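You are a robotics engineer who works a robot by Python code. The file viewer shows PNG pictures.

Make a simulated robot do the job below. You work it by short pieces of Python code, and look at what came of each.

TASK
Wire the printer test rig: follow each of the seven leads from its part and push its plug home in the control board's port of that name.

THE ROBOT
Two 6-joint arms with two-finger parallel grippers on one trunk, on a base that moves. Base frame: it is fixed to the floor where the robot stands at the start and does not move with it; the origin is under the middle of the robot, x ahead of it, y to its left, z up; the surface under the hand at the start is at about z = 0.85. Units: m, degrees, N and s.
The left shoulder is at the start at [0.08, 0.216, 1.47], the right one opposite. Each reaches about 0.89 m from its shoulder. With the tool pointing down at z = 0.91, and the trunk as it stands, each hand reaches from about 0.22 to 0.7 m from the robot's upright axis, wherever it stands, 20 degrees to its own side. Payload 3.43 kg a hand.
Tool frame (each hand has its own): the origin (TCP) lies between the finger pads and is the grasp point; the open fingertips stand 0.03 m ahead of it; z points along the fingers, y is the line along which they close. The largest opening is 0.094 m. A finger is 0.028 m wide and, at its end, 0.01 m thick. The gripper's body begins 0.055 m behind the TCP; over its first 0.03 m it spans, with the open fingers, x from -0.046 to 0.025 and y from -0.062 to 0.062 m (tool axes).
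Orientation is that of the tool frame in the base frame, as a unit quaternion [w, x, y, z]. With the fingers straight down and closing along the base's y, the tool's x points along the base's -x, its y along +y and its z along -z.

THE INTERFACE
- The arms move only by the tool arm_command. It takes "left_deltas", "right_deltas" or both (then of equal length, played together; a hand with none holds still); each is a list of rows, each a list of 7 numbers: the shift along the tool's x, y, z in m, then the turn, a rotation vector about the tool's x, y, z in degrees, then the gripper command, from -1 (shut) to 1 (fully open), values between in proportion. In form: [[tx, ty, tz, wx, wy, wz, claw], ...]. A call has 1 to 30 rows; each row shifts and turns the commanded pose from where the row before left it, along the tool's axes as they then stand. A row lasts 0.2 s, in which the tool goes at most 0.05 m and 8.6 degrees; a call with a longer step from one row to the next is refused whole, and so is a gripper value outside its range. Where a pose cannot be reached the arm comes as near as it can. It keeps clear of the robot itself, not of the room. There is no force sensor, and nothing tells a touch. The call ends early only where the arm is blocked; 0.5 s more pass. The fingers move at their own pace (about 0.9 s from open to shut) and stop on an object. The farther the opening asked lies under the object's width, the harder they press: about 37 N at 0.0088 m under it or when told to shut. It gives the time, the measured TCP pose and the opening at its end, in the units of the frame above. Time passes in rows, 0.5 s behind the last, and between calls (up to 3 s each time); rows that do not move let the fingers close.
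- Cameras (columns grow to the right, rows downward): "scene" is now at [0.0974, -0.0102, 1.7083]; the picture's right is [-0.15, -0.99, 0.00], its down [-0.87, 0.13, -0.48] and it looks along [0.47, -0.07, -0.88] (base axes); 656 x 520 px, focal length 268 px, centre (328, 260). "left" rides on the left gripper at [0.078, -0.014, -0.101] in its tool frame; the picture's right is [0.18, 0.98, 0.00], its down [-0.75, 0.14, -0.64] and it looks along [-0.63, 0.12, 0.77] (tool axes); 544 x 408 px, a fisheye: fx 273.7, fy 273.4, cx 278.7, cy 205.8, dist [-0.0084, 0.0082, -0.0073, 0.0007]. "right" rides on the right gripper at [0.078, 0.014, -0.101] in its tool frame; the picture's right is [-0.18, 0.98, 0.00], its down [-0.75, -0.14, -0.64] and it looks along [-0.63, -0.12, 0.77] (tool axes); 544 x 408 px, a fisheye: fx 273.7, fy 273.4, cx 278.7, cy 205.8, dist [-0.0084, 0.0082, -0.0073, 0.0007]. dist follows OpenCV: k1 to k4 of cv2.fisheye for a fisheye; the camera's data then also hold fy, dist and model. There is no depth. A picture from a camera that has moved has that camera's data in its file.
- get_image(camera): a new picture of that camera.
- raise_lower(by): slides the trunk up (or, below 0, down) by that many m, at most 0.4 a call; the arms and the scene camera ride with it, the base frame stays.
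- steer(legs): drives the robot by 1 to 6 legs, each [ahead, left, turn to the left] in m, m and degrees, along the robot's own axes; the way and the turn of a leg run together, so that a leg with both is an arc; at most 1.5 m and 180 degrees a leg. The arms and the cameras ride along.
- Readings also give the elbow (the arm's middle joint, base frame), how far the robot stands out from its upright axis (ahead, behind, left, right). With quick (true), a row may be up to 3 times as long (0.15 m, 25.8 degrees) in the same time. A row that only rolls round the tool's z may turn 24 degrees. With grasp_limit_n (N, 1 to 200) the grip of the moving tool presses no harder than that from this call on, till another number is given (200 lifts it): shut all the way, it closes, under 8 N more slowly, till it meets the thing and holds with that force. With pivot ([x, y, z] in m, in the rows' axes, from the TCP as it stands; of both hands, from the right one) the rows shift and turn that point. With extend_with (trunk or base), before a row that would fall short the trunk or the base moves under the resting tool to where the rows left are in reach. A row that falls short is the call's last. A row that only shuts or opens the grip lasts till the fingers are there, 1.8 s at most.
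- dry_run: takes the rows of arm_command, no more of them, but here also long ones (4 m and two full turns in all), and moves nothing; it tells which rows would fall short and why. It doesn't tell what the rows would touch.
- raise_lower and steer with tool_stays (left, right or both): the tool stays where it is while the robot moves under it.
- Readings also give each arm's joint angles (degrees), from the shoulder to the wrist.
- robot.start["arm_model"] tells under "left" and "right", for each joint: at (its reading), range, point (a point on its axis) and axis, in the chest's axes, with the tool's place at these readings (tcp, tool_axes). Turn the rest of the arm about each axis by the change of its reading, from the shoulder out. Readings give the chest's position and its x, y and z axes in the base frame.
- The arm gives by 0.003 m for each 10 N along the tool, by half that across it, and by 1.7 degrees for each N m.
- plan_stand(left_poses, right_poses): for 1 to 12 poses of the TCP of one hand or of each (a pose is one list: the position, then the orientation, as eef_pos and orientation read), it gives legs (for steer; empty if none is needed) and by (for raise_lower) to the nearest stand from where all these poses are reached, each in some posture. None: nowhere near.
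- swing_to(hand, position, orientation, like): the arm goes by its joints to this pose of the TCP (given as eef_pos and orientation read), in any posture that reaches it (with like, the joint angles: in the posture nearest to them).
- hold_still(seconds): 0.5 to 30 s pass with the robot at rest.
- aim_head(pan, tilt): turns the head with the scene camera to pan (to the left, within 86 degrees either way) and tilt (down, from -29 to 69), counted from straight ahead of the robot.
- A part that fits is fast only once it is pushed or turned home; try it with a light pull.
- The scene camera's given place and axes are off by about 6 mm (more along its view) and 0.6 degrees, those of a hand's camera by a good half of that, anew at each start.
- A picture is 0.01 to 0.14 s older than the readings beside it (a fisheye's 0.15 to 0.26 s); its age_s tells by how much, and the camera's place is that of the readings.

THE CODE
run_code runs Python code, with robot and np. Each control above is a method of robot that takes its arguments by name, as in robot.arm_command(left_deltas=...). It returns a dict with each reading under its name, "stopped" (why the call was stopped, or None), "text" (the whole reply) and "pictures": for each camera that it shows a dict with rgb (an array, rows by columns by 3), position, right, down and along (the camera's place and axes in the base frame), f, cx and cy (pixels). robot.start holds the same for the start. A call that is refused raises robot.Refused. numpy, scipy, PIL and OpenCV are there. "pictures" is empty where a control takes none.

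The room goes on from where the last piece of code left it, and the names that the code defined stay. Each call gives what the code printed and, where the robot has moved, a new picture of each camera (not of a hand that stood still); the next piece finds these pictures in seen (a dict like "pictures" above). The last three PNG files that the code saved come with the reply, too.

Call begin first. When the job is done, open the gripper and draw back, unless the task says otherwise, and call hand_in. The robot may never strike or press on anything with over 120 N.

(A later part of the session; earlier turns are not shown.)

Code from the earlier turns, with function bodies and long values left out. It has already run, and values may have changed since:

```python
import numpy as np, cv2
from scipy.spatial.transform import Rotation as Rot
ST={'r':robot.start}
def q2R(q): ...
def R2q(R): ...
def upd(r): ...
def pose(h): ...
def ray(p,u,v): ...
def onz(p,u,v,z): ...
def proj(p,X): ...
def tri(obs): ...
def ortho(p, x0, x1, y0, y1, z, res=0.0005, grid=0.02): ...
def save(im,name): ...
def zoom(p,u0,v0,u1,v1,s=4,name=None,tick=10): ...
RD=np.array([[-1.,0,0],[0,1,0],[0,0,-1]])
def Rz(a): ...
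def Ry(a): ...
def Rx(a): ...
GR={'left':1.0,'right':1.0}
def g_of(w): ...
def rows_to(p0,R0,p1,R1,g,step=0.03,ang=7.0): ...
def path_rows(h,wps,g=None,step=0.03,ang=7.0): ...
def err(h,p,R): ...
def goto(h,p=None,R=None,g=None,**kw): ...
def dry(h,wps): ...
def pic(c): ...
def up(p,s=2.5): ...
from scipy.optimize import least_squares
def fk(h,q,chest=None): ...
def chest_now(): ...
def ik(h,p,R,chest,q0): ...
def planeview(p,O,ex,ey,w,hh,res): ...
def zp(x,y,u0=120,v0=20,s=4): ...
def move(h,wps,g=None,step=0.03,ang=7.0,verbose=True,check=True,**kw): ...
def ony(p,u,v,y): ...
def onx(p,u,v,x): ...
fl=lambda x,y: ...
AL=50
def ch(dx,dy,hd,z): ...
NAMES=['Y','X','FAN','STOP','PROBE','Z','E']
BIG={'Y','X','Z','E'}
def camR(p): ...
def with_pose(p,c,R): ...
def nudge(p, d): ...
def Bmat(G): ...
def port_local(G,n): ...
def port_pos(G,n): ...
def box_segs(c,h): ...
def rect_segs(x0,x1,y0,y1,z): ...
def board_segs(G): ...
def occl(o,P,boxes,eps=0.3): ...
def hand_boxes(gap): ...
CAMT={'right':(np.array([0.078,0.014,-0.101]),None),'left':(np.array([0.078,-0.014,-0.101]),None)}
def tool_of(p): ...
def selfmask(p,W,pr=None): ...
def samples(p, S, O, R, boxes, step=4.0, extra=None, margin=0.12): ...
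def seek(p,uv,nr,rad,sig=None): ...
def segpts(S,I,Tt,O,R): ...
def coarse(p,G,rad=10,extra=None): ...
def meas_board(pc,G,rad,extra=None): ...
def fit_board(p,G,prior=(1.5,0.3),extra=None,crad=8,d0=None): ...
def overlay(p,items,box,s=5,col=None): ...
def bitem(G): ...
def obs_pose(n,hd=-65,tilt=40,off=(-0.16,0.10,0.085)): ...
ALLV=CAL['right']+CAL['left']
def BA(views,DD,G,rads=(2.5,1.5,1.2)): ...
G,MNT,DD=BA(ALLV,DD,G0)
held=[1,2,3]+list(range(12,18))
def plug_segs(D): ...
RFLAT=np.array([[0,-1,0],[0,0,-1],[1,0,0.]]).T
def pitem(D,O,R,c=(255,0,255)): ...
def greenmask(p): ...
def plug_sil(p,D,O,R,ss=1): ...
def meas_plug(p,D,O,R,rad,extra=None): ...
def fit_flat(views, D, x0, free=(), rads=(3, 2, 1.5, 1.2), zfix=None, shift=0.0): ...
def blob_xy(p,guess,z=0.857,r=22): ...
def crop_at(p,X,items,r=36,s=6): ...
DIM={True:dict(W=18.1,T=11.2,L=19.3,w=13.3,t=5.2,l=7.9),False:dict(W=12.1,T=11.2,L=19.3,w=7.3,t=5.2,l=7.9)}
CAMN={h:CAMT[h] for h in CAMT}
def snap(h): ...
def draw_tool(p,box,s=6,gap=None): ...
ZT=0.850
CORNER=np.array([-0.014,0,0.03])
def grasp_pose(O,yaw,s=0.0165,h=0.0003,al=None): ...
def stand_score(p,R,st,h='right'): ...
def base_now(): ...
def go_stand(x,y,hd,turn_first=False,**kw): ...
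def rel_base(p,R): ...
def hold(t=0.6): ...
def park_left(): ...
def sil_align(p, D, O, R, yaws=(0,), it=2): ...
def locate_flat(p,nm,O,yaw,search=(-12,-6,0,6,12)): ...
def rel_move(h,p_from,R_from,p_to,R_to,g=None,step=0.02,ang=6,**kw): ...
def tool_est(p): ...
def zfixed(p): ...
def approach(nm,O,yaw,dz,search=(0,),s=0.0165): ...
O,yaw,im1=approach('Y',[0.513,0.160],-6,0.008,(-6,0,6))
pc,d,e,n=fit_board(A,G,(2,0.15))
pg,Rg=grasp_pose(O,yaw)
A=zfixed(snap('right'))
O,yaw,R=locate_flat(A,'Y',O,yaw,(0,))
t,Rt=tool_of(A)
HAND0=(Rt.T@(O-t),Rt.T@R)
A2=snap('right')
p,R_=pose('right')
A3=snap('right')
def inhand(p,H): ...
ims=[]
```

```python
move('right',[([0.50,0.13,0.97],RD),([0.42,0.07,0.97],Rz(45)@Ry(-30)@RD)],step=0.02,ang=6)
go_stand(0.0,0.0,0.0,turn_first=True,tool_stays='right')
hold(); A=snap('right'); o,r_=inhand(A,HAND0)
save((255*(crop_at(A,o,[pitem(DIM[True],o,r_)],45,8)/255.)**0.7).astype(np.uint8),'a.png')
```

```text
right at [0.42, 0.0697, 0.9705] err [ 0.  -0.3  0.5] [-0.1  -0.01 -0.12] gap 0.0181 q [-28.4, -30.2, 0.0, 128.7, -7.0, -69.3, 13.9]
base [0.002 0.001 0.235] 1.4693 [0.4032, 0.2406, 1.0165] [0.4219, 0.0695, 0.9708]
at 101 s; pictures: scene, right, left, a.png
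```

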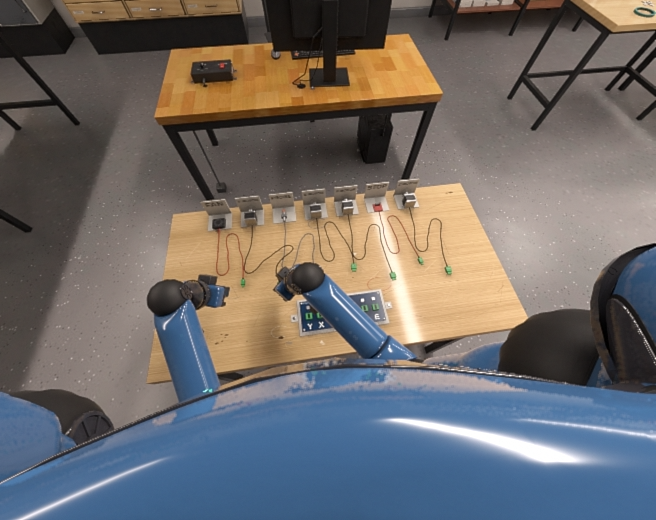

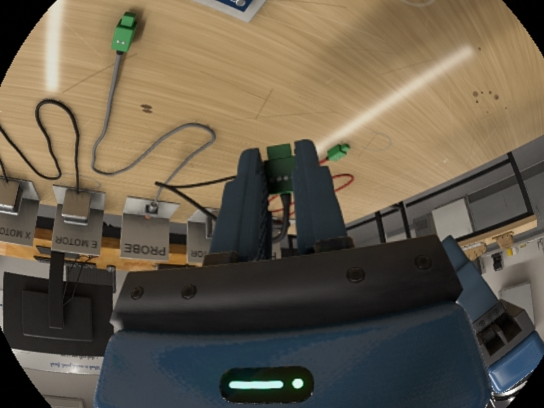

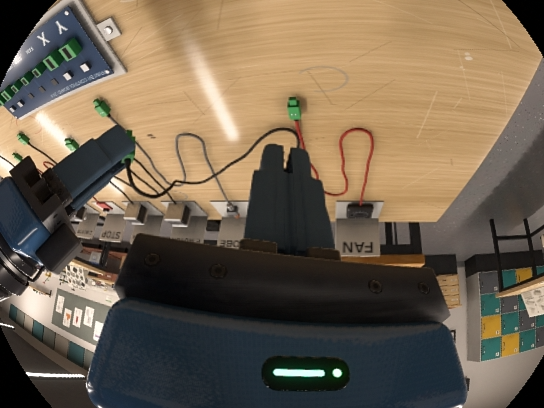

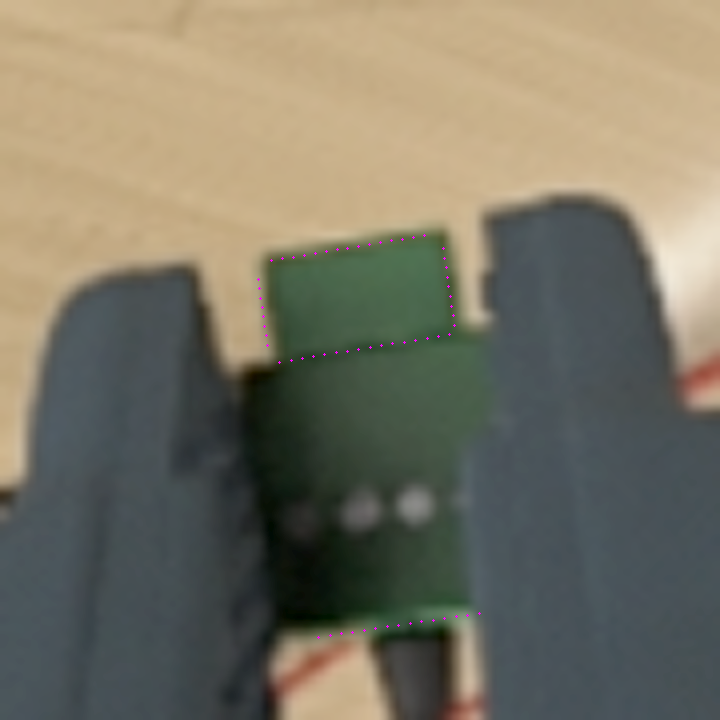

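```python
def ideal_H(H0,al=None):
    al=AL if al is None else al
    t=H0[0].copy(); t[1]=0; return (t,(Ry(90-al)@RD).T@RFLAT)
H=ideal_H(HAND0); print(H[0])
def ins_pose(nm,H,up):
    # tool pose that puts the plug's shoulder 'up' above the port's top
    Rpl=Rz(G['yaw']); Rt=Rpl@H[1].T; return port_pos(G,nm)+[0,0,up]-Rt@H[0],Rt
p,R=ins_pose('Y',H,0.023)
move('right',[(p+[0,0,0.035],R),(p,R)],step=0.015,ang=6)
po,Ro=obs_pose('Y')
move('left',[([0.32,0.2,1.0],Rz(-45)@Ry(-25)@RD),(po+[0,0.03,0.02],Ro),(po,Ro)])
hold(1.0); AR=snap('right'); ALf=snap('left')
def both(AR,ALf,O,R,D,r=45,s=8,gm=0.75):
    ims=[crop_at(p,O+[0,0,-0.004],[bitem(G),pitem(D,O,R)],r,s)[::-1,::-1] for p in (AR,ALf)]
    return (255*(np.hstack(ims)/255.)**gm).astype(np.uint8)
o,r_=inhand(AR,H); save(both(AR,ALf,o,r_,DIM[True]),'a.png')
```

```text
[0.00187381 0.         0.03639533]
right at [0.3433, -0.0122, 0.9229] err [-0.2  2.1  0.7] [ 0.12 -0.25  0.1 ] gap 0.0181 q [-9.5, -13.9, 0.0, 100.8, 50.1, -80.3, -86.4]
left at [0.2532, 0.0014, 0.9348] err [ 0.6 -1.6 -0.2] [-0.04 -0.15  0.17] gap 0.0024 q [-39.9, -32.8, 0.0, 120.0, 20.2, -51.6, -32.7]
at 107 s; pictures: scene, right, left, a.png
```

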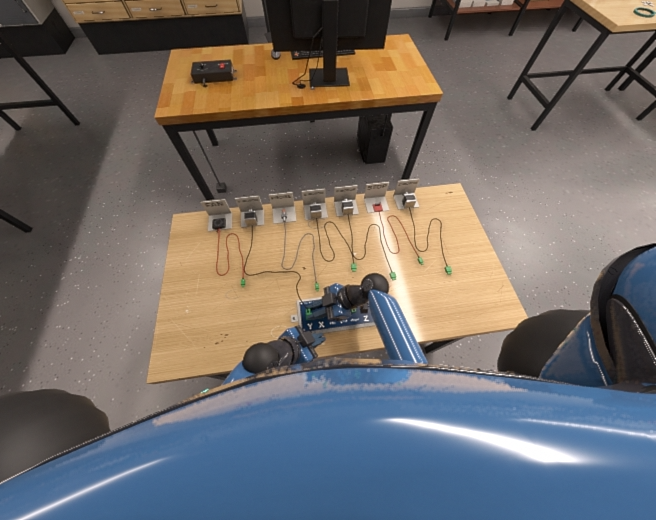

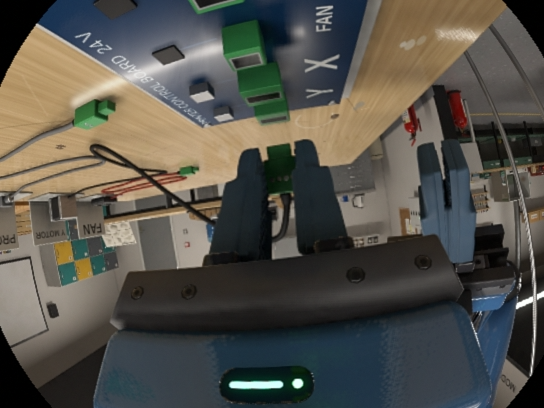

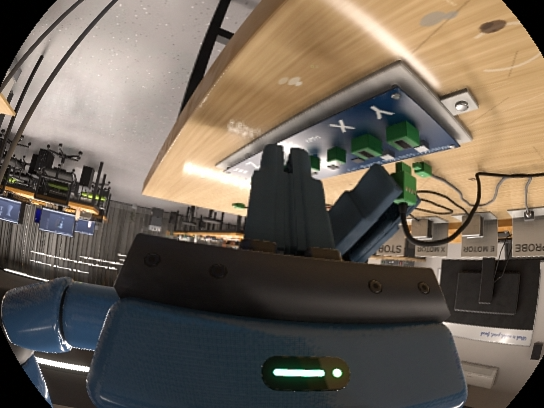

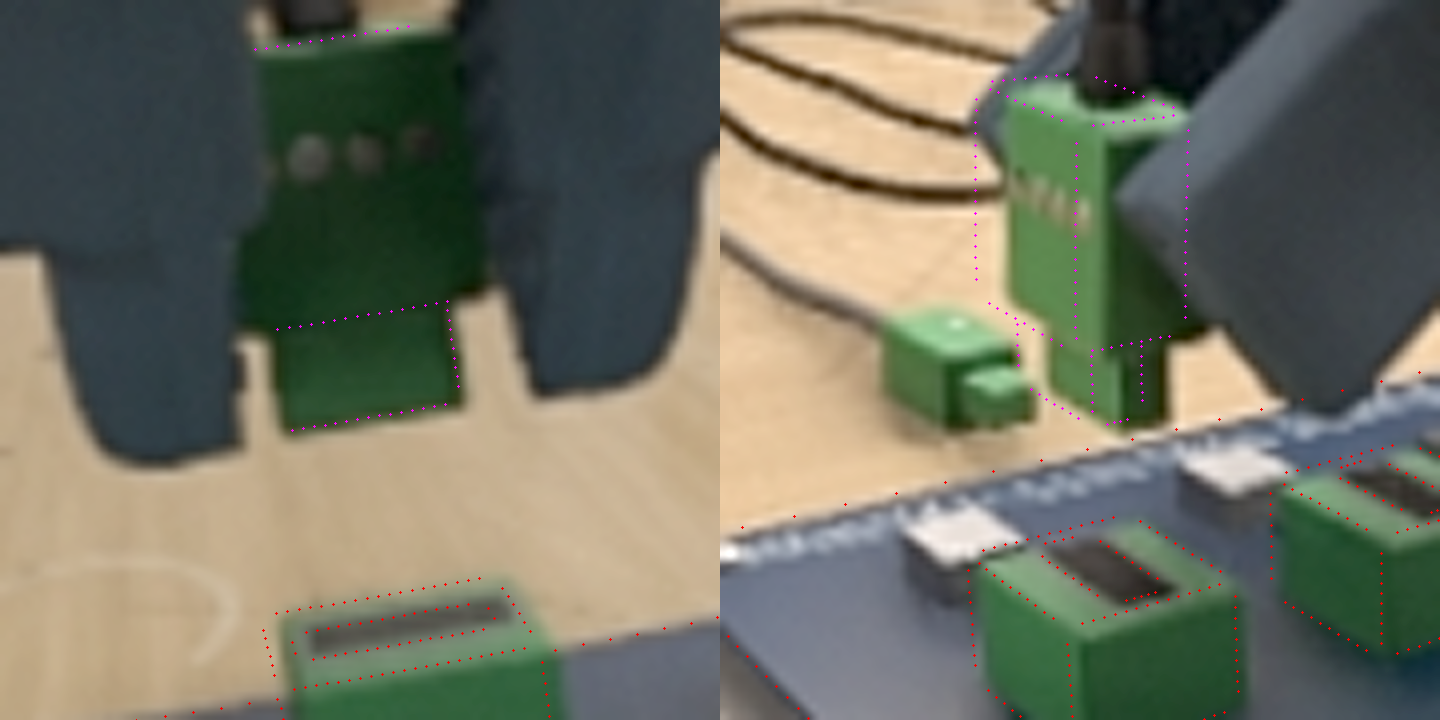

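```python
def hand_boxes(gap):
    g=gap*500
    B=[(np.array([-10,0,-90.]),np.array([36,64,36.]))]
    for s in(-1,1):
        B.append((np.array([0,s*(g+5.5),17.]),np.array([13.5,5.0,12.5])))
        B.append((np.array([0,s*(g+8.5),-26.]),np.array([13.5,9,29.])))
    return B
def other_hand(pview,phand):
    t,Rt=tool_of(phand); o=(np.array(pview['position'])-t)@Rt*1000; B=hand_boxes(phand['gap'])+[(np.array([82,13,-118.]),np.array([20,20,22.]))]
    return lambda W: occl(o,(W-t)@Rt*1000,B,-1.5)
SEATED=[]
def seated_mask(pview):
    o=np.array(pview['position'])*1000
    B=[(port_pos(G,n)*1000+[0,0,10],np.array([DIM[n in BIG]['W']/2,5.6,10])) for n in SEATED]+[(port_pos(G,n)*1000+[0,0,40],np.array([3,3,22])) for n in SEATED]
    return lambda W: occl(o,W*1000,B,-1.0)
def obj_mask(pview,D,O,R):
    o=(np.array(pview['position'])-O)@R*1000; B=plug_segs(D)[1]
    return lambda W: occl(o,(W-O)@R*1000,B,-1.2)
def ports_mask(pview):
    O,R=Bmat(G); o=(np.array(pview['position'])-O)@R*1000; B=board_segs(G)[2]
    return lambda W: occl(o,(W-O)@R*1000,B,-0.3)
def anyof(*fs): return lambda W: np.any([f(W) for f in fs],0)
def fit_plug(views,masks,D,O0,R0,sg=(1.5,1.5,1.5,1.5,0.4,0.4),rads=(3,2.5,1.5,1.2,1.2),x=None):
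    S,_=plug_segs(D); x=np.zeros(6) if x is None else np.array(x,float); sg=np.array(sg)
    un=lambda x:(O0+x[:3]/1000,Rot.from_rotvec(np.radians(x[3:])).as_matrix()@R0)
    for rad in rads:
        ms=[meas_plug(p,D,*un(x),rad,mk) for p,mk in zip(views,masks)]
        def f(x):
            O,R=un(x)
            return np.concatenate([((proj(p,segpts(S,I,Tt,O,R))-m)*nr).sum(1)*w/0.5 for p,(I,Tt,m,nr,w) in zip(views,ms) if len(I)]+[x/sg])
        s=least_squares(f,x,loss='soft_l1'); x=s.x
    return (*un(x),x,float(np.median(abs(s.fun))*0.5),[len(m[0]) for m in ms])
def edge_score(p,D,O,R,mk):
    S,bx=plug_segs(D); I,Tt,uv,nr,inner=samples(p,S,O,R,bx,1.5,mk)
    if '_gx' not in p:
        im=cv2.GaussianBlur(p['rgb'].astype(np.float32),(0,0),0.8); p['_gx']=cv2.Sobel(im,cv2.CV_32F,1,0)/8; p['_gy']=cv2.Sobel(im,cv2.CV_32F,0,1)/8
    u,v=uv[:,0].astype(np.float32)[None],uv[:,1].astype(np.float32)[None]
    gx=cv2.remap(p['_gx'],u,v,cv2.INTER_LINEAR)[0]; gy=cv2.remap(p['_gy'],u,v,cv2.INTER_LINEAR)[0]
    return np.minimum(np.linalg.norm(gx*nr[:,:1]+gy*nr[:,1:],axis=1),25).mean()
def measure(nm,H,AR=None,ALf=None,show=True,wait=0.8):
    if AR is None: hold(wait); AR=snap('right'); ALf=snap('left')
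    D=DIM[nm in BIG]
    o,r_=inhand(AR,H)
    cr,dr,er,nr_=fit_board(AR,G,(1.5,0.2),anyof(seated_mask(AR),obj_mask(AR,D,o,r_)),crad=7)
    o,r_=inhand(cr,H)
    cl,dl,el,nl=fit_board(ALf,G,(1.5,0.2),anyof(seated_mask(ALf),other_hand(ALf,AR),obj_mask(ALf,D,o,r_)),crad=7)
    mks=[anyof(ports_mask(cr)),anyof(seated_mask(cl),other_hand(cl,cr),ports_mask(cl))]
    ys=np.arange(-4,4.1,0.5); sc=[edge_score(cl,D,o+[0,y/1000,0],r_,mks[1]) for y in ys]; y=ys[int(np.argmax(sc))]
    O,R,x,e,n=fit_plug([cr,cl],mks,D,o,r_,x=[0,y,0,0,0,0],rads=(2.5,2,1.5,1.2,1.2))
    t,Rt=tool_of(cr); Hn=(Rt.T@(O-t),Rt.T@R)
    tip=(O-R[:,2]*D['l']/1000-port_pos(G,nm))*1000; tilt=np.degrees(Rot.from_matrix(R@Rz(-G['yaw'])).as_rotvec())
    print('cams',dr.round(1),round(er,2),nr_,'|',dl.round(1),round(el,2),nl)
    print('plug shift in hand',x.round(2),'res',round(e,2),n,' TIP',tip.round(2),'tilt',tilt.round(2))
    M=dict(cr=cr,cl=cl,O=O,R=R,t=t,Rt=Rt,H=Hn,tip=tip,tilt=tilt,im=both(cr,cl,O,R,D),raw=(AR,ALf))
    if show: save(M['im'],'a.png')
    return M
M=measure('Y',H,AR,ALf)
```

```text
cams [ 1.1  0.4 -1.4  0.1  0.   0.1] 0.28 221 | [ 1.1  1.5 -1.3  0.1 -0.1 -0.2] 0.15 191
plug shift in hand [ 0.46  0.06 -0.48  0.43  0.17 -0.42] res 0.17 [47, 69]  TIP [-0.35  0.07 16.45] tilt [ 0.64  0.09 -0.43]
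at 107 s; pictures: a.png
```

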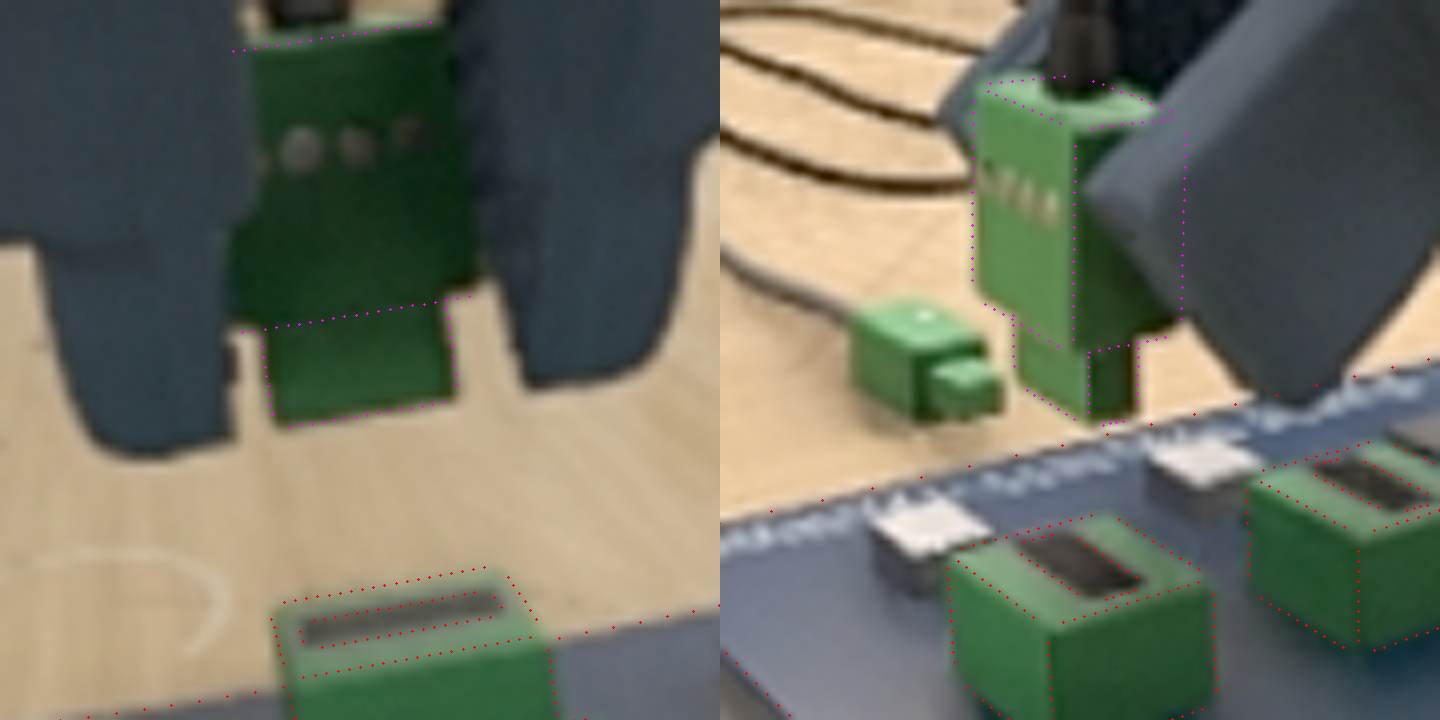

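```python
def servo(nm,M,ztip,rot=True,step=0.006,gain=1.0,off=(0,0)):
    D=DIM[nm in BIG]; Rpl=Rz(G['yaw']) if rot else M['R']
    tipw=M['O']-M['R'][:,2]*D['l']/1000; tgt=port_pos(G,nm)+np.array([off[0],off[1],ztip])/1000
    tgt[:2]=tipw[:2]+gain*(tgt[:2]-tipw[:2])
    Q=Rpl@M['R'].T; t1=tgt+Q@(M['t']-tipw)
    return rel_move('right',M['t'],M['Rt'],t1,Q@M['Rt'],step=step)
H=M['H']; servo('Y',M,2.0); M=measure('Y',H)
```

```text
cams [-0.4 -0.6 -0.3  0.4 -0.1  0.2] 0.41 230 | [ 1.3  1.1 -1.3  0.  -0.2 -0.2] 0.16 156
plug shift in hand [-0.23 -1.91  0.36  0.58  0.1  -0.13] res 0.18 [61, 59]  TIP [-0.41 -0.32  3.14] tilt [ 0.4   0.45 -0.67]
at 109 s; pictures: scene, right, a.png
```

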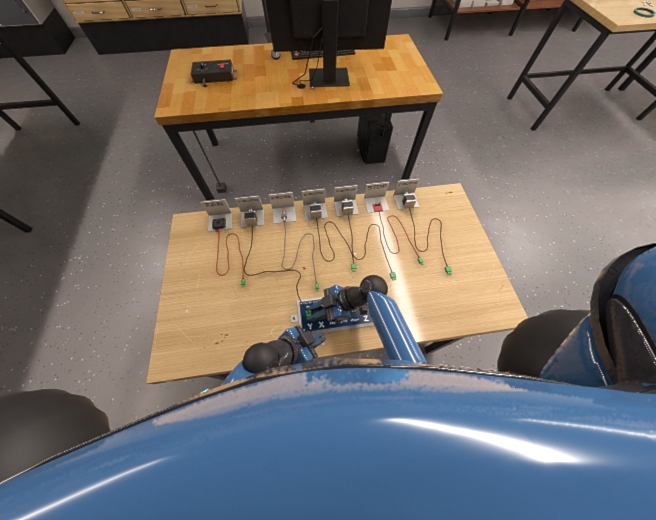

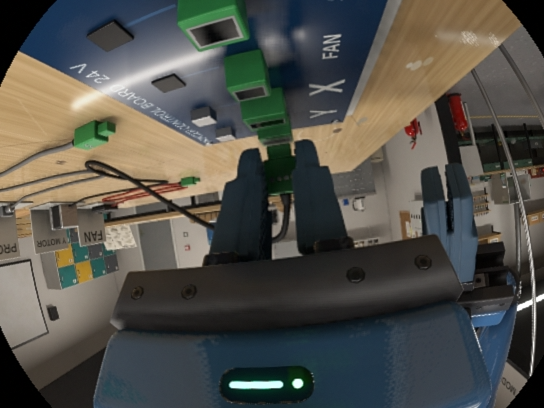

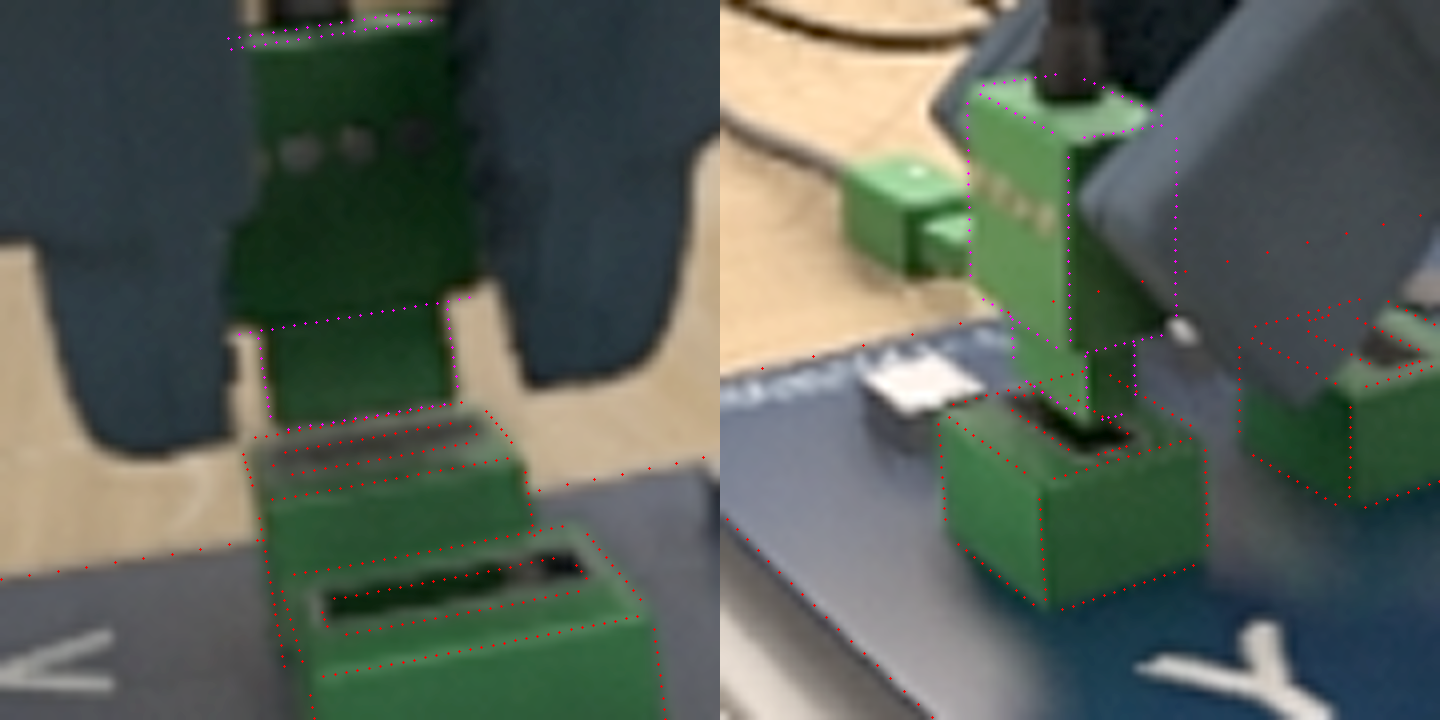

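```python
def board_segs(G):
    S=[];K=[];boxes=[]
    for n in NAMES:
        c=port_local(G,n); hh=G['hb'] if n in BIG else G['hs']; hz=(c[2]-G['zp'])/2
        bx=(c-[0,0,hz],np.array([hh,hh,hz])); boxes.append(bx)
        s=box_segs(*bx); S+=s; K+=[('g',n)]*12
        sl=G['sl'] if n in BIG else G['ss']
        S+=rect_segs(-sl,sl,c[1]-G['sw'],c[1]+G['sw'],c[2]+G.get('zd',0)); K+=[('s',n)]*4
    S+=rect_segs(G['px0'],G['px1'],-G['py'],G['py'],G['zp']); K+=[('p','')]*4
    return S,K,boxes
def fit_board(p,G,prior=(1.5,0.3),extra=None,crad=8,d0=None):
    S,K,bx=board_segs(G);O,R=Bmat(G); sg=np.array([prior[0]]*3+[prior[1]]*3)
    starts=[]
    if d0 is not None: starts.append(np.array(d0,float))
    for dz in(0,-2,2):
        b=np.array([0,0,dz,0,0,0.]); starts.append(b+coarse(nudge(p,b),G,crad,extra)[0])
    best=None
    for d in starts:
        for rad in(3,2.5,2,1.5,1.5,1.2):
            I,Tt,m,nr,w=meas_board(nudge(p,d),G,rad,extra); W=segpts(S,I,Tt,O,R)
            f=lambda x:np.r_[((proj(nudge(p,x),W)-m)*nr).sum(1)*w/0.5,x/sg]
            s=least_squares(f,d,loss='soft_l1'); d=s.x
        res=((proj(nudge(p,d),W)-m)*nr).sum(1); sc=(w*np.exp(-0.5*(res/0.4)**2)).sum()
        if best is None or sc>best[0]: best=(sc,d,float(np.median(abs(res))),len(res))
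    return nudge(p,best[1]),best[1],best[2],best[3]
G['zd']=0.3; GK=list(G.keys())
idx=held+[18,19,20,21,22,23,24,25]
VV=[nudge(ALLV[i],MNT[ALLV[i]['h']]) for i in idx]
D2=[fit_board(p,G,(1.5,0.2),crad=7)[1] for p in VV]
G2,M2,D2=BA(VV,D2,G,rads=(1.5,1.2,1.2))
for p,d in zip(VV,D2): print(p['h'],d.round(2))
G=G2
M=measure('Y',ideal_H(H),*M['raw'])
```

```text
1.5 561.7665290833315 {'xb': 343.25, 'y0': -94.68, 'zt': 875.43, 'yaw': -0.21, 'pitch': 35.8, 'hb': 9.2, 'hs': 6.24, 'zs': -0.14, 'zp': -12.73, 'px0': -44.72, 'px1': 54.35, 'py': 133.94, 'sl': 7.35, 'ss': 4.41, 'sw': 3.29, 'zd': 0.59} [ 0.4   1.05 -0.62 -0.03 -0.04  0.05] [ 1.36  1.42 -1.76  0.03 -0.36 -0.1 ]
1.2 437.0542139331222 {'xb': 343.27, 'y0': -94.61, 'zt': 875.51, 'yaw': -0.22, 'pitch': 35.81, 'hb': 9.22, 'hs': 6.24, 'zs': -0.13, 'zp': -12.64, 'px0': -44.76, 'px1': 54.33, 'py': 133.95, 'sl': 7.34, 'ss': 4.4, 'sw': 3.28, 'zd': 0.62} [ 0.45  1.16 -0.76 -0.05 -0.04  0.05] [ 1.46  1.54 -1.86  0.04 -0.37 -0.09]
1.2 428.8470730018491 {'xb': 343.29, 'y0': -94.59, 'zt': 875.57, 'yaw': -0.22, 'pitch': 35.81, 'hb': 9.22, 'hs': 6.24, 'zs': -0.13, 'zp': -12.61, 'px0': -44.77, 'px1': 54.33, 'py': 133.95, 'sl': 7.34, 'ss': 4.4, 'sw': 3.28, 'zd': 0.64} [ 0.46  1.23 -0.83 -0.05 -0.04  0.05] [ 1.47  1.64 -1.9   0.05 -0.37 -0.09]
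right [ 0.09  1.54  0.02 -0.16 -0.08 -0.01]
right [ 0.99  1.22 -1.09 -0.11 -0.05  0.13]
right [ 0.09  0.04 -0.35 -0.08 -0.08  0.12]
right [ 0.41  2.11 -1.29  0.04 -0.16  0.05]
right [ 0.7   1.85 -0.78 -0.03  0.02  0.09]
right [ 1.14  0.58 -1.07 -0.06  0.04  0.03]
right [ 0.4   1.65 -0.6  -0.02 -0.03 -0.  ]
right [ 0.28  1.78 -1.1  -0.06 -0.08  0.03]
right [ 0.09  0.36 -1.29 -0.    0.01  0.02]
left [ 1.14  2.59 -1.6  -0.   -0.42 -0.16]
left [ 2.    1.47 -2.15  0.11 -0.35 -0.11]
left [ 1.49  1.67 -1.91  0.08 -0.42 -0.06]
left [ 1.43  1.58 -3.   -0.03 -0.39 -0.09]
left [ 0.32  1.32 -2.24  0.09 -0.37 -0.2 ]
left [ 2.05  1.36 -1.01  0.01 -0.33 -0.06]
left [ 2.01  1.35 -1.4   0.05 -0.31 -0.05]
left [ 1.38  1.87 -2.02  0.06 -0.41 -0.01]
cams [-0.4  0.3 -2.4 -0.   0.   0.1] 0.32 285 | [ 1.5  2.5 -1.6  0.  -0.2 -0.1] 0.16 153
plug shift in hand [ 0.45  0.39 -0.13  0.49  0.14 -0.44] res 0.21 [50, 66]  TIP [-0.67 -0.28  3.59] tilt [ 0.31  0.12 -0.36]
at 109 s; pictures: a.png
```

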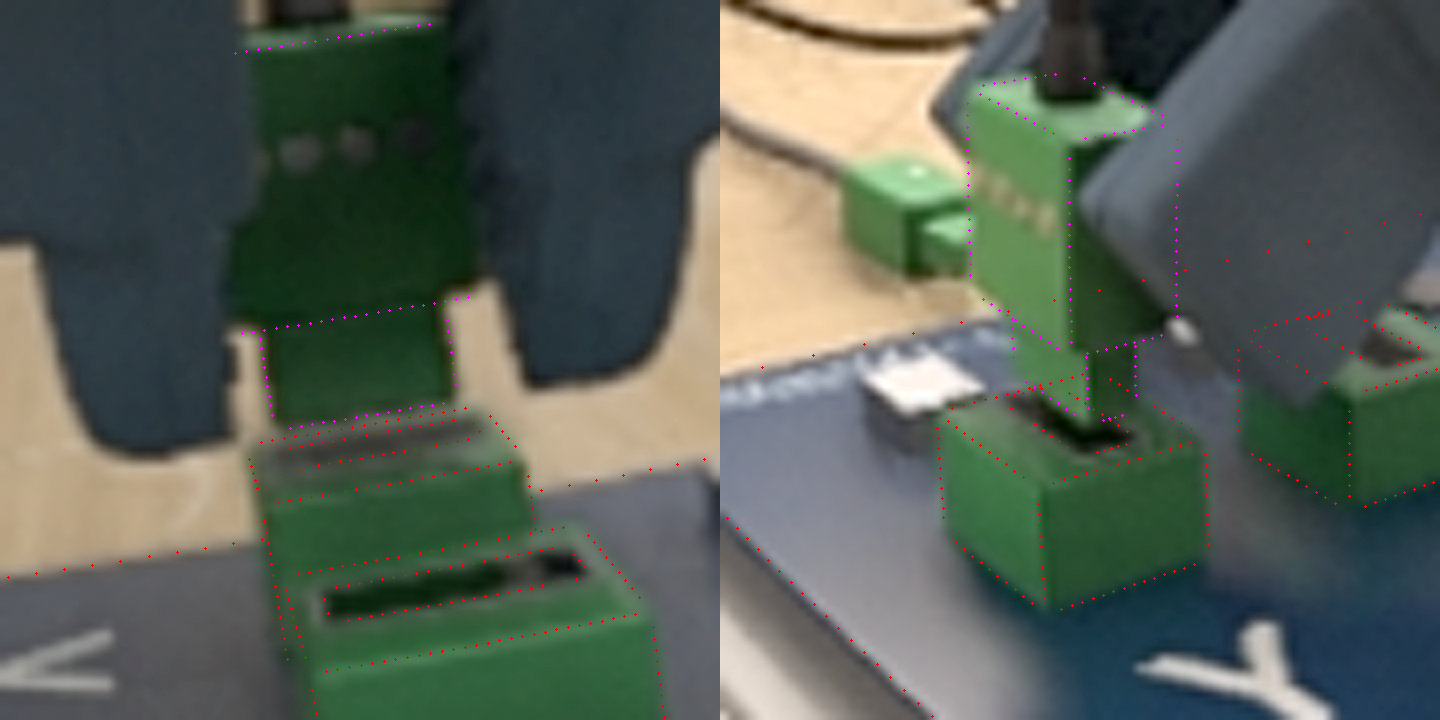

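```python
for h in MNT:
    MNT[h]=MNT[h]+M2[h]; c,Rc=CAMN[h]; d=MNT[h]; CAMT[h]=(c+Rc@d[:3]/1000, Rc@Rot.from_rotvec(np.radians(d[3:])).as_matrix())
M=measure('Y',ideal_H(H),show=False); H=ideal_H(M['H'])
servo('Y',M,1.8,rot=False); M=measure('Y',H,show=False); save(M['im'],'a.png')
if np.abs(M['tip'][:2]).max()<0.6:
    servo('Y',M,-3,rot=False,step=0.002); M=measure('Y',H,show=False); save(M['im'],'b.png')
```

```text
cams [-0.8 -0.8 -1.6  0.   0.1  0. ] 0.32 285 | [ 0.7  0.7  0.2 -0.   0.  -0. ] 0.16 149
plug shift in hand [ 0.2  -0.27  1.27  0.5   0.2  -0.25] res 0.21 [49, 65]  TIP [-0.68 -0.24  3.54] tilt [ 0.25  0.16 -0.13]
cams [-0.9 -1.3 -1.2 -0.1  0.  -0.1] 0.35 275 | [ 0.6  0.7  0.2 -0.   0.  -0. ] 0.17 152
plug shift in hand [ 0.16 -0.05 -0.06  0.37  0.1  -0.26] res 0.23 [47, 63]  TIP [ 0.34 -0.33  2.22] tilt [ 0.15  0.01 -0.11]
cams [ 0.6  1.  -1.9 -0.1  0.1 -0.1] 0.35 277 | [ 0.6  0.8  0.2  0.   0.1 -0.1] 0.16 137
plug shift in hand [ 0.23 -0.02  0.09  0.28  0.18 -0.28] res 0.17 [32, 56]  TIP [-0.14  0.12 -1.34] tilt [ 0.37 -0.04 -0.04]
at 113 s; pictures: scene, right, a.png, b.png
```

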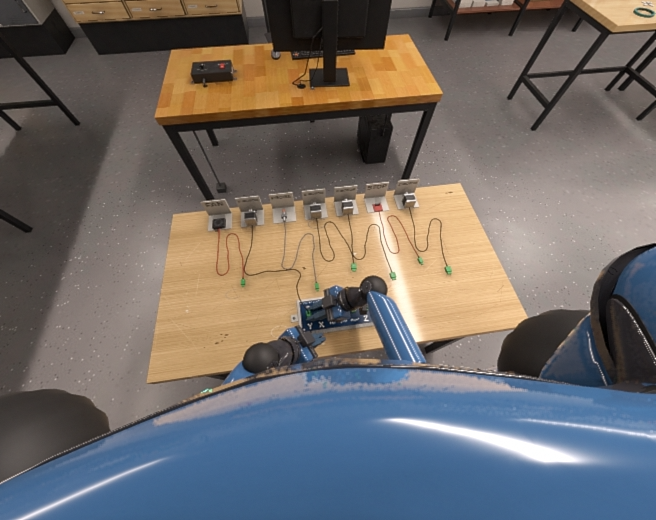

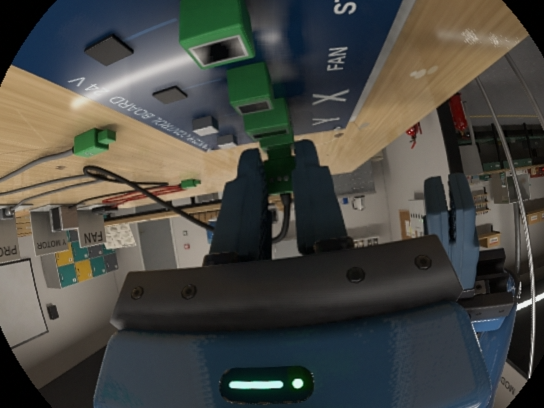

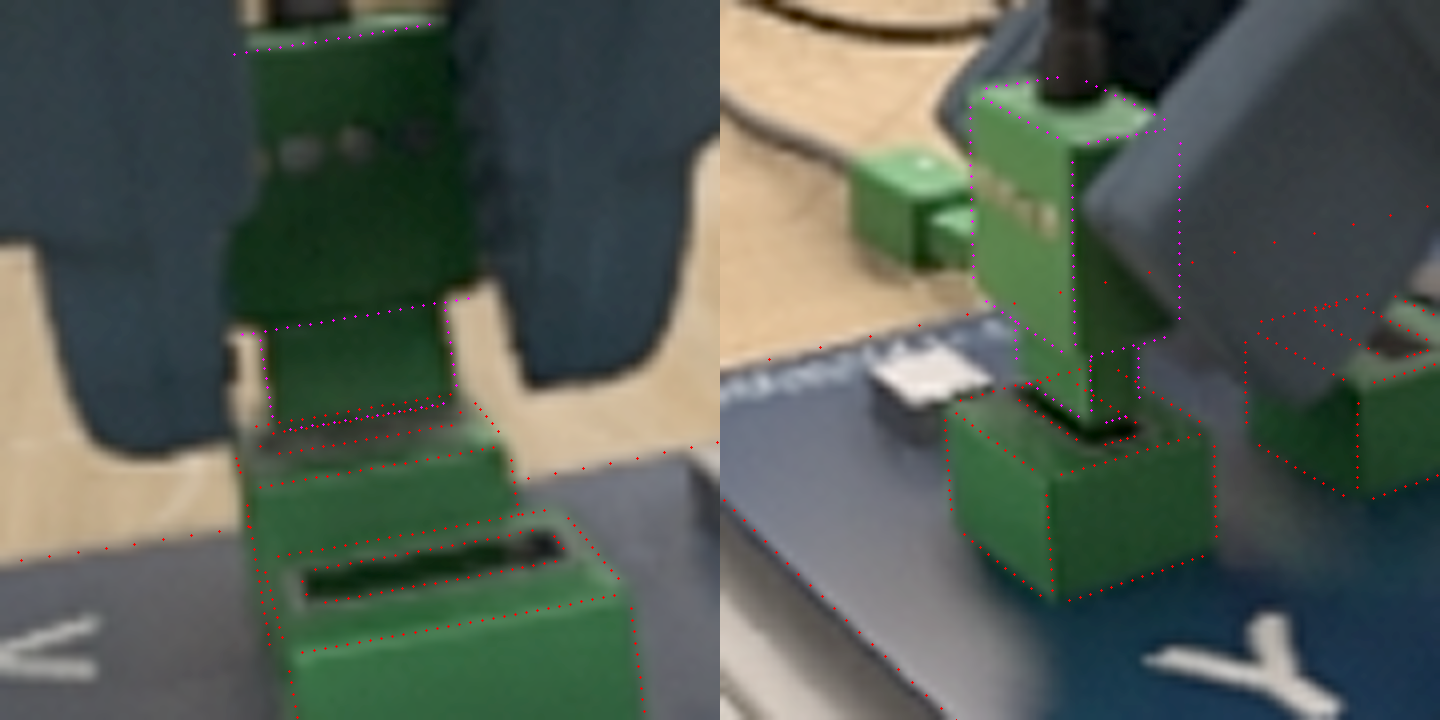

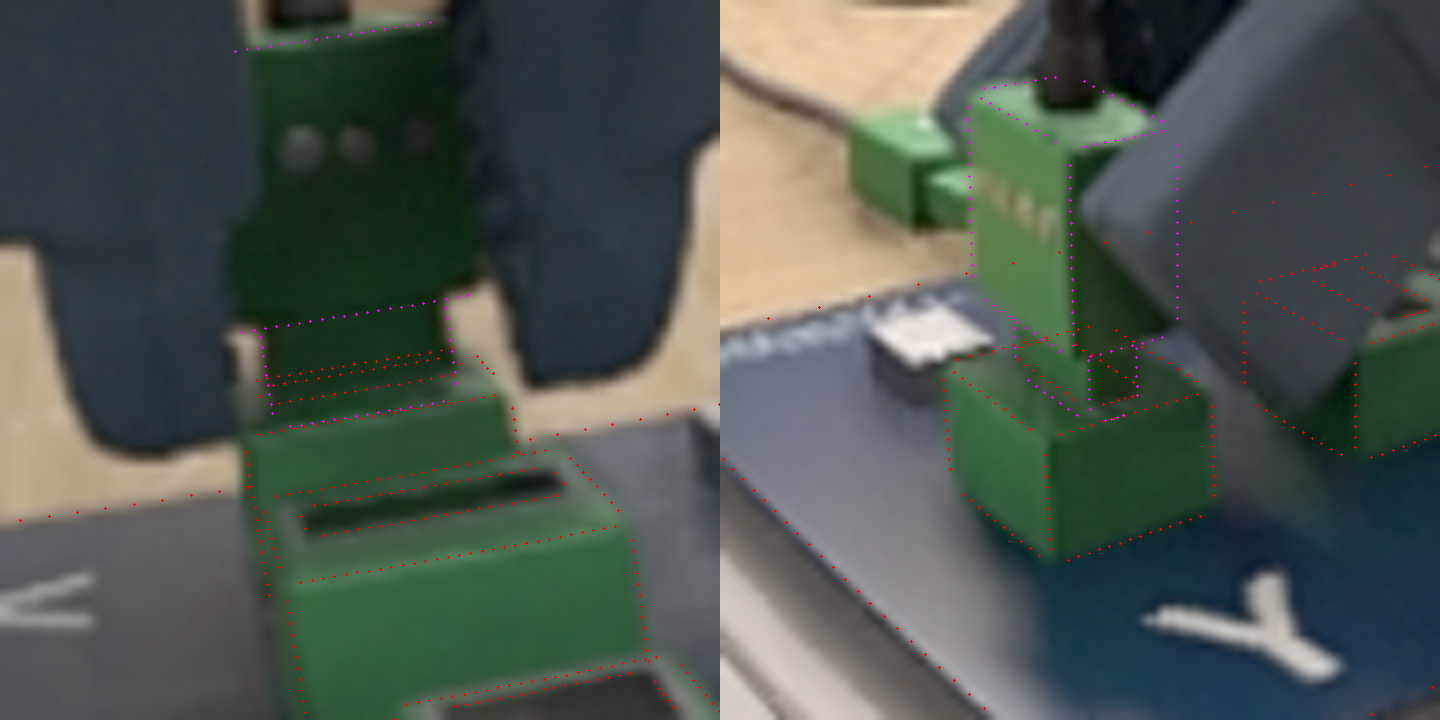

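```python
def dmove(h,d,step=0.002,g=None,**kw):
    p,R=pose(h); return rel_move(h,p,R,p+np.array(d)/1000,R,g=g,step=step,**kw)
r=dmove('right',[0,0,-6]); print(r['right_eef_pos'])
M=measure('Y',H)
```

```text
[0.3444, -0.0122, 0.9015]
cams [-1.7  0.1 -2.3 -0.2  0.1 -0.2] 0.4 283 | [-0.8  0.3  1.6 -0.1 -0.1 -0. ] 0.17 126
plug shift in hand [ 0.19  0.1   0.04  0.5   0.05 -0.07] res 0.18 [27, 47]  TIP [-0.09  0.5  -3.69] tilt [ 1.14 -0.25  0.27]
at 115 s; pictures: scene, a.png
```

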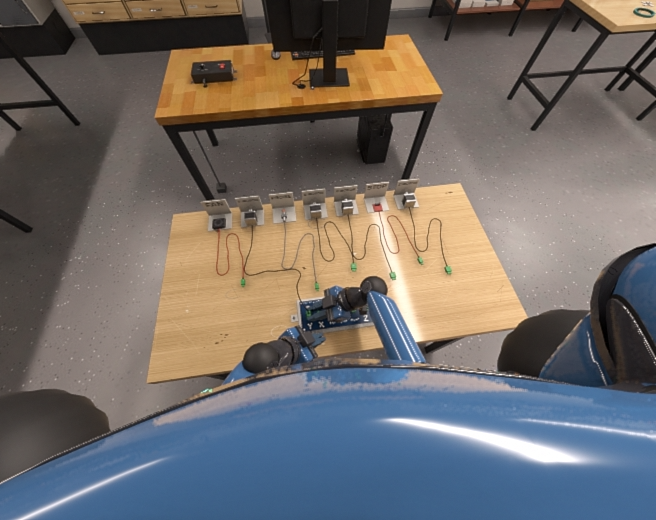

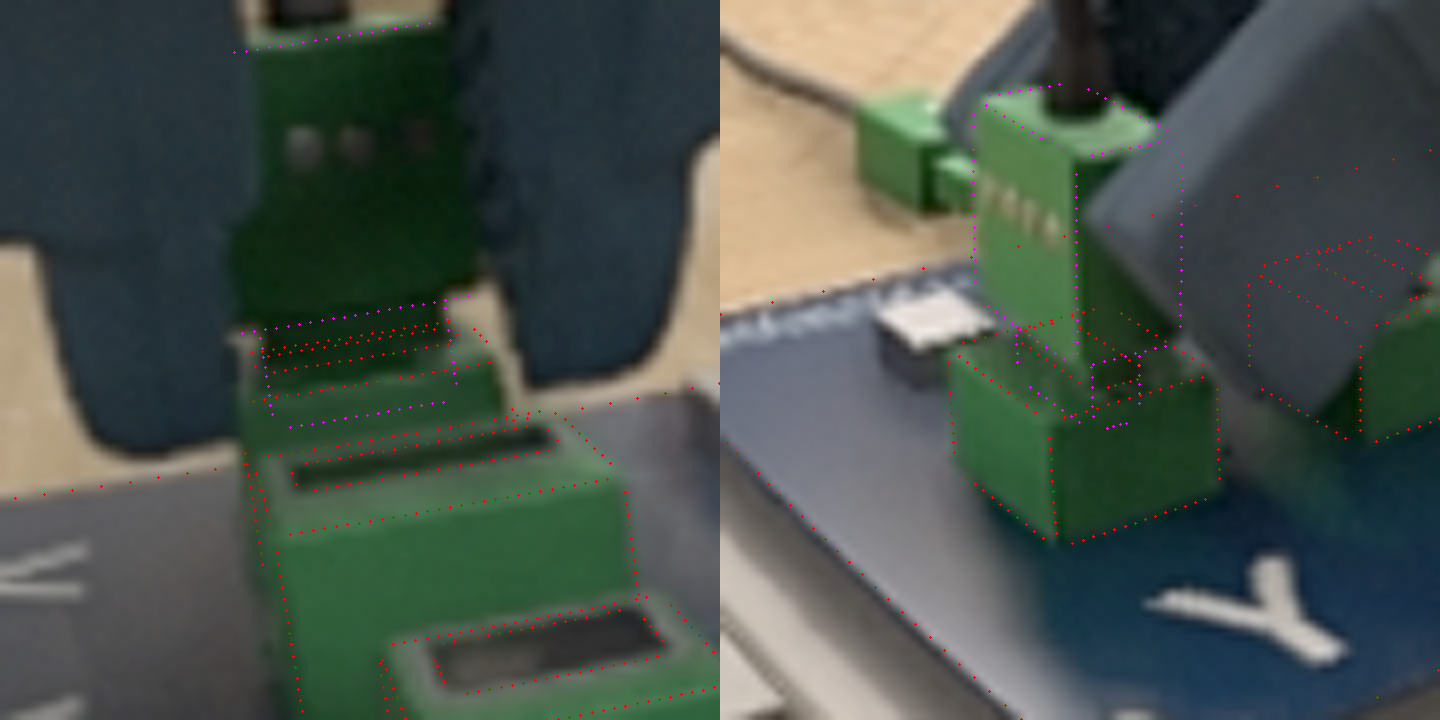

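```python
r=dmove('right',[0,0,-5]); print(r['right_eef_pos'],r['right_finger_gap'])
M=measure('Y',H)
```

```text
[0.3444, -0.0124, 0.9013] 0.0181
cams [-0.8  0.7 -0.5 -0.1  0.1 -0.2] 0.37 281 | [-1.1  0.4  0.8  0.   0.  -0.1] 0.21 131
plug shift in hand [ 0.19  0.36  0.    0.82 -0.02 -0.06] res 0.2 [39, 49]  TIP [ 0.05  0.39 -3.78] tilt [ 1.74 -0.24  0.26]
at 116 s; pictures: scene, a.png
```

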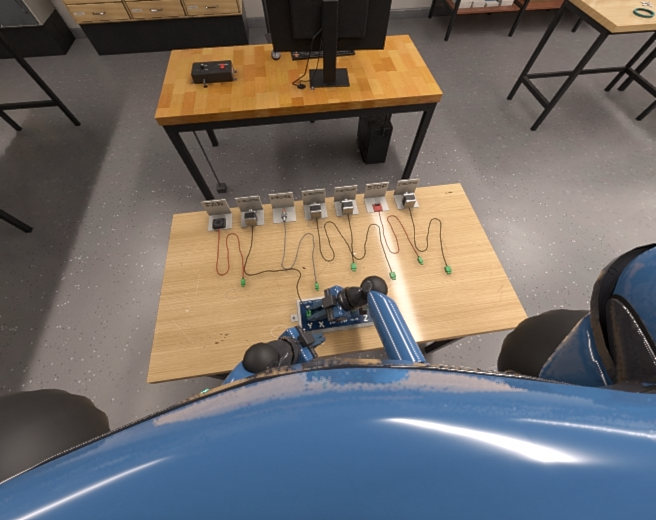

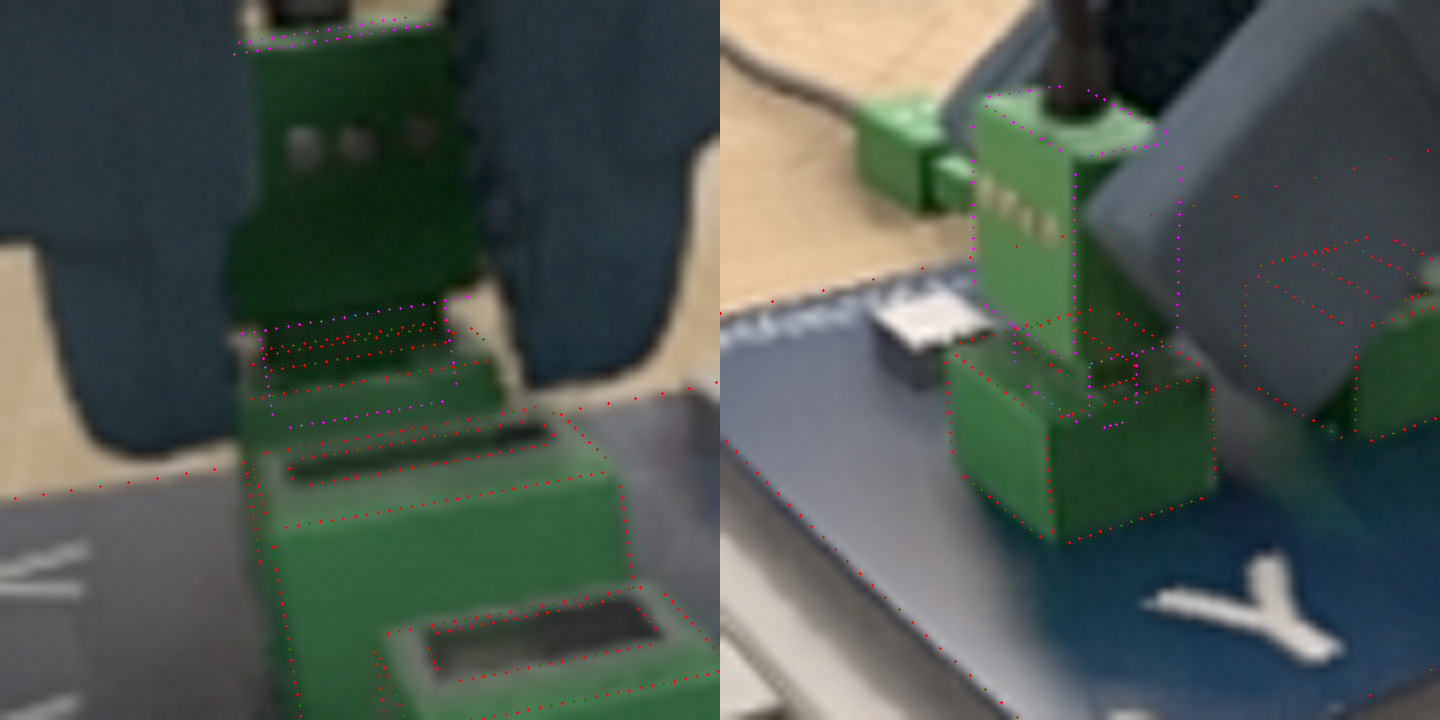

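```python
cl=M['cl']; c=port_pos(G,'Y')+[-0.009,-0.009,0]
u,v=np.round(proj(cl,c)).astype(int)
im=cv2.resize(cl['rgb'][v-25:v+25,u-25:u+25],None,fx=16,fy=16,interpolation=cv2.INTER_LANCZOS4)
im=(255*(np.clip(im/160.,0,1))**0.8).astype(np.uint8); im2=im.copy()
t,Rt=M['t'],M['Rt']
for yy in(0.009,0.017):
    for k in np.linspace(-0.014,0.014,40):
        uv=proj(cl,t+Rt@np.array([k,yy,0.03])); cv2.circle(im2,(int((uv[0]-u+25.5)*16),int((uv[1]-v+25.5)*16)),2,(255,255,0),-1)
save(np.hstack([im[::-1,::-1],im2[::-1,::-1]]),'a.png')
for sx in(-1,1): print((Rt.T@(port_pos(G,'Y')+[sx*0.0092,-0.0092,0]-t)*1000).round(1))
print(M['H'][0]*1000)
```

```text
[10.2  9.1 31.3]
[10.3 -9.3 31.4]
[ 1.18176585 -0.19563301 36.00482558]
at 116 s; pictures: a.png
```

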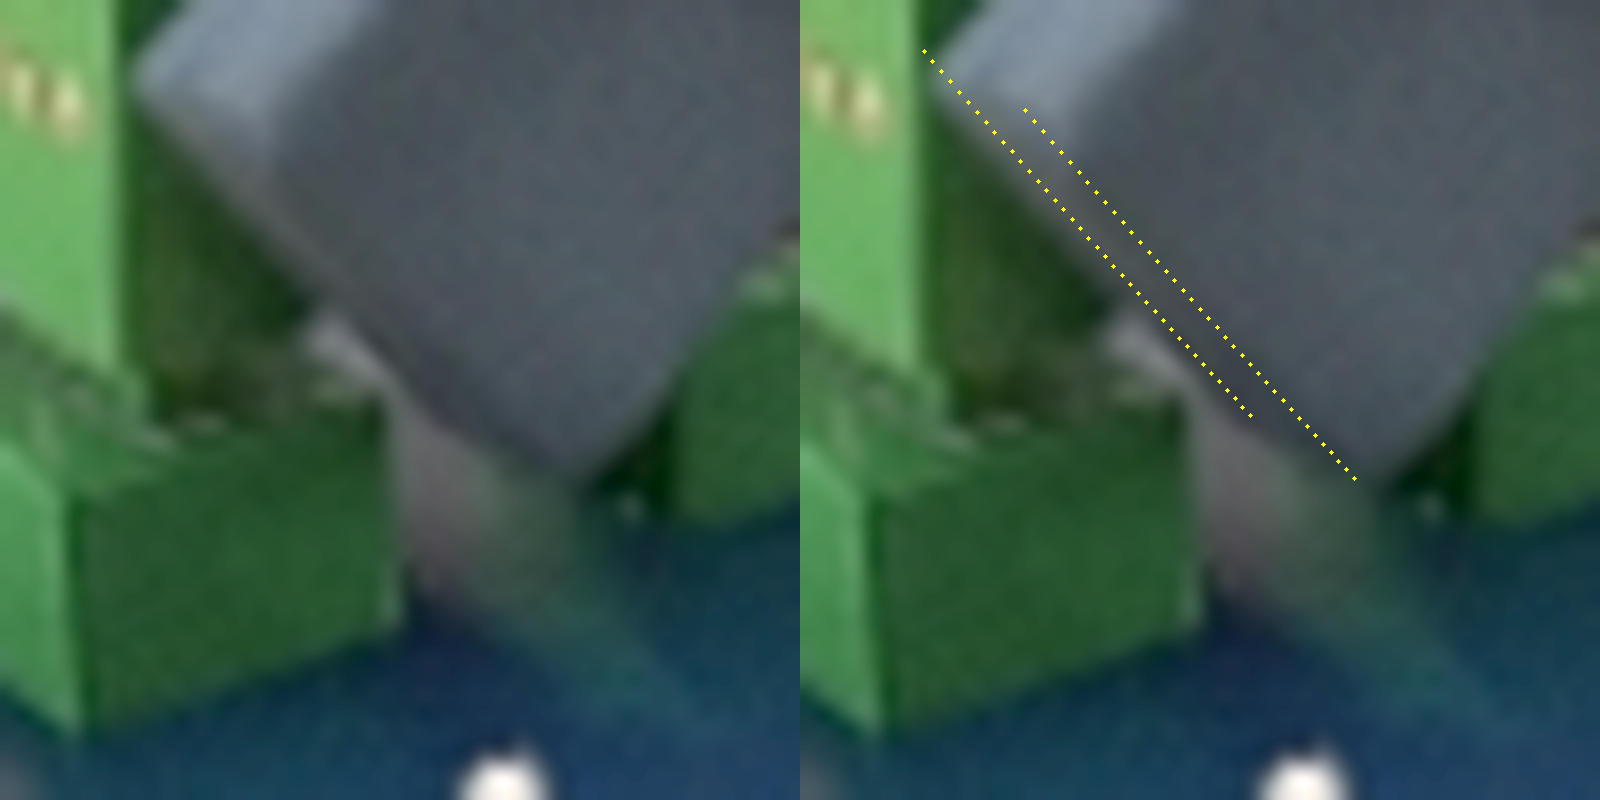

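```python
r=dmove('right',[0,0,0.3]); M=measure('Y',H,show=False)
r=dmove('right',[0,0,0.0]); M=measure('Y',H,show=False); save(M['im'],'a.png')
```

```text
cams [-0.8  0.7 -0.4 -0.1  0.1 -0.2] 0.39 282 | [-0.8  0.3  1.1  0.  -0.  -0. ] 0.18 132
plug shift in hand [ 0.21  0.15 -0.04  0.22 -0.02 -0.09] res 0.2 [30, 49]  TIP [ 0.06  0.16 -3.84] tilt [ 1.15 -0.23  0.28]
cams [-0.8  0.7 -0.5 -0.1  0.1 -0.2] 0.38 282 | [-0.8  0.3  1.   0.  -0.  -0.1] 0.17 135
plug shift in hand [ 0.24  0.18 -0.07  0.06 -0.06 -0.09] res 0.2 [26, 50]  TIP [ 0.11  0.09 -3.87] tilt [ 0.97 -0.28  0.26]
at 119 s; pictures: scene, a.png
```

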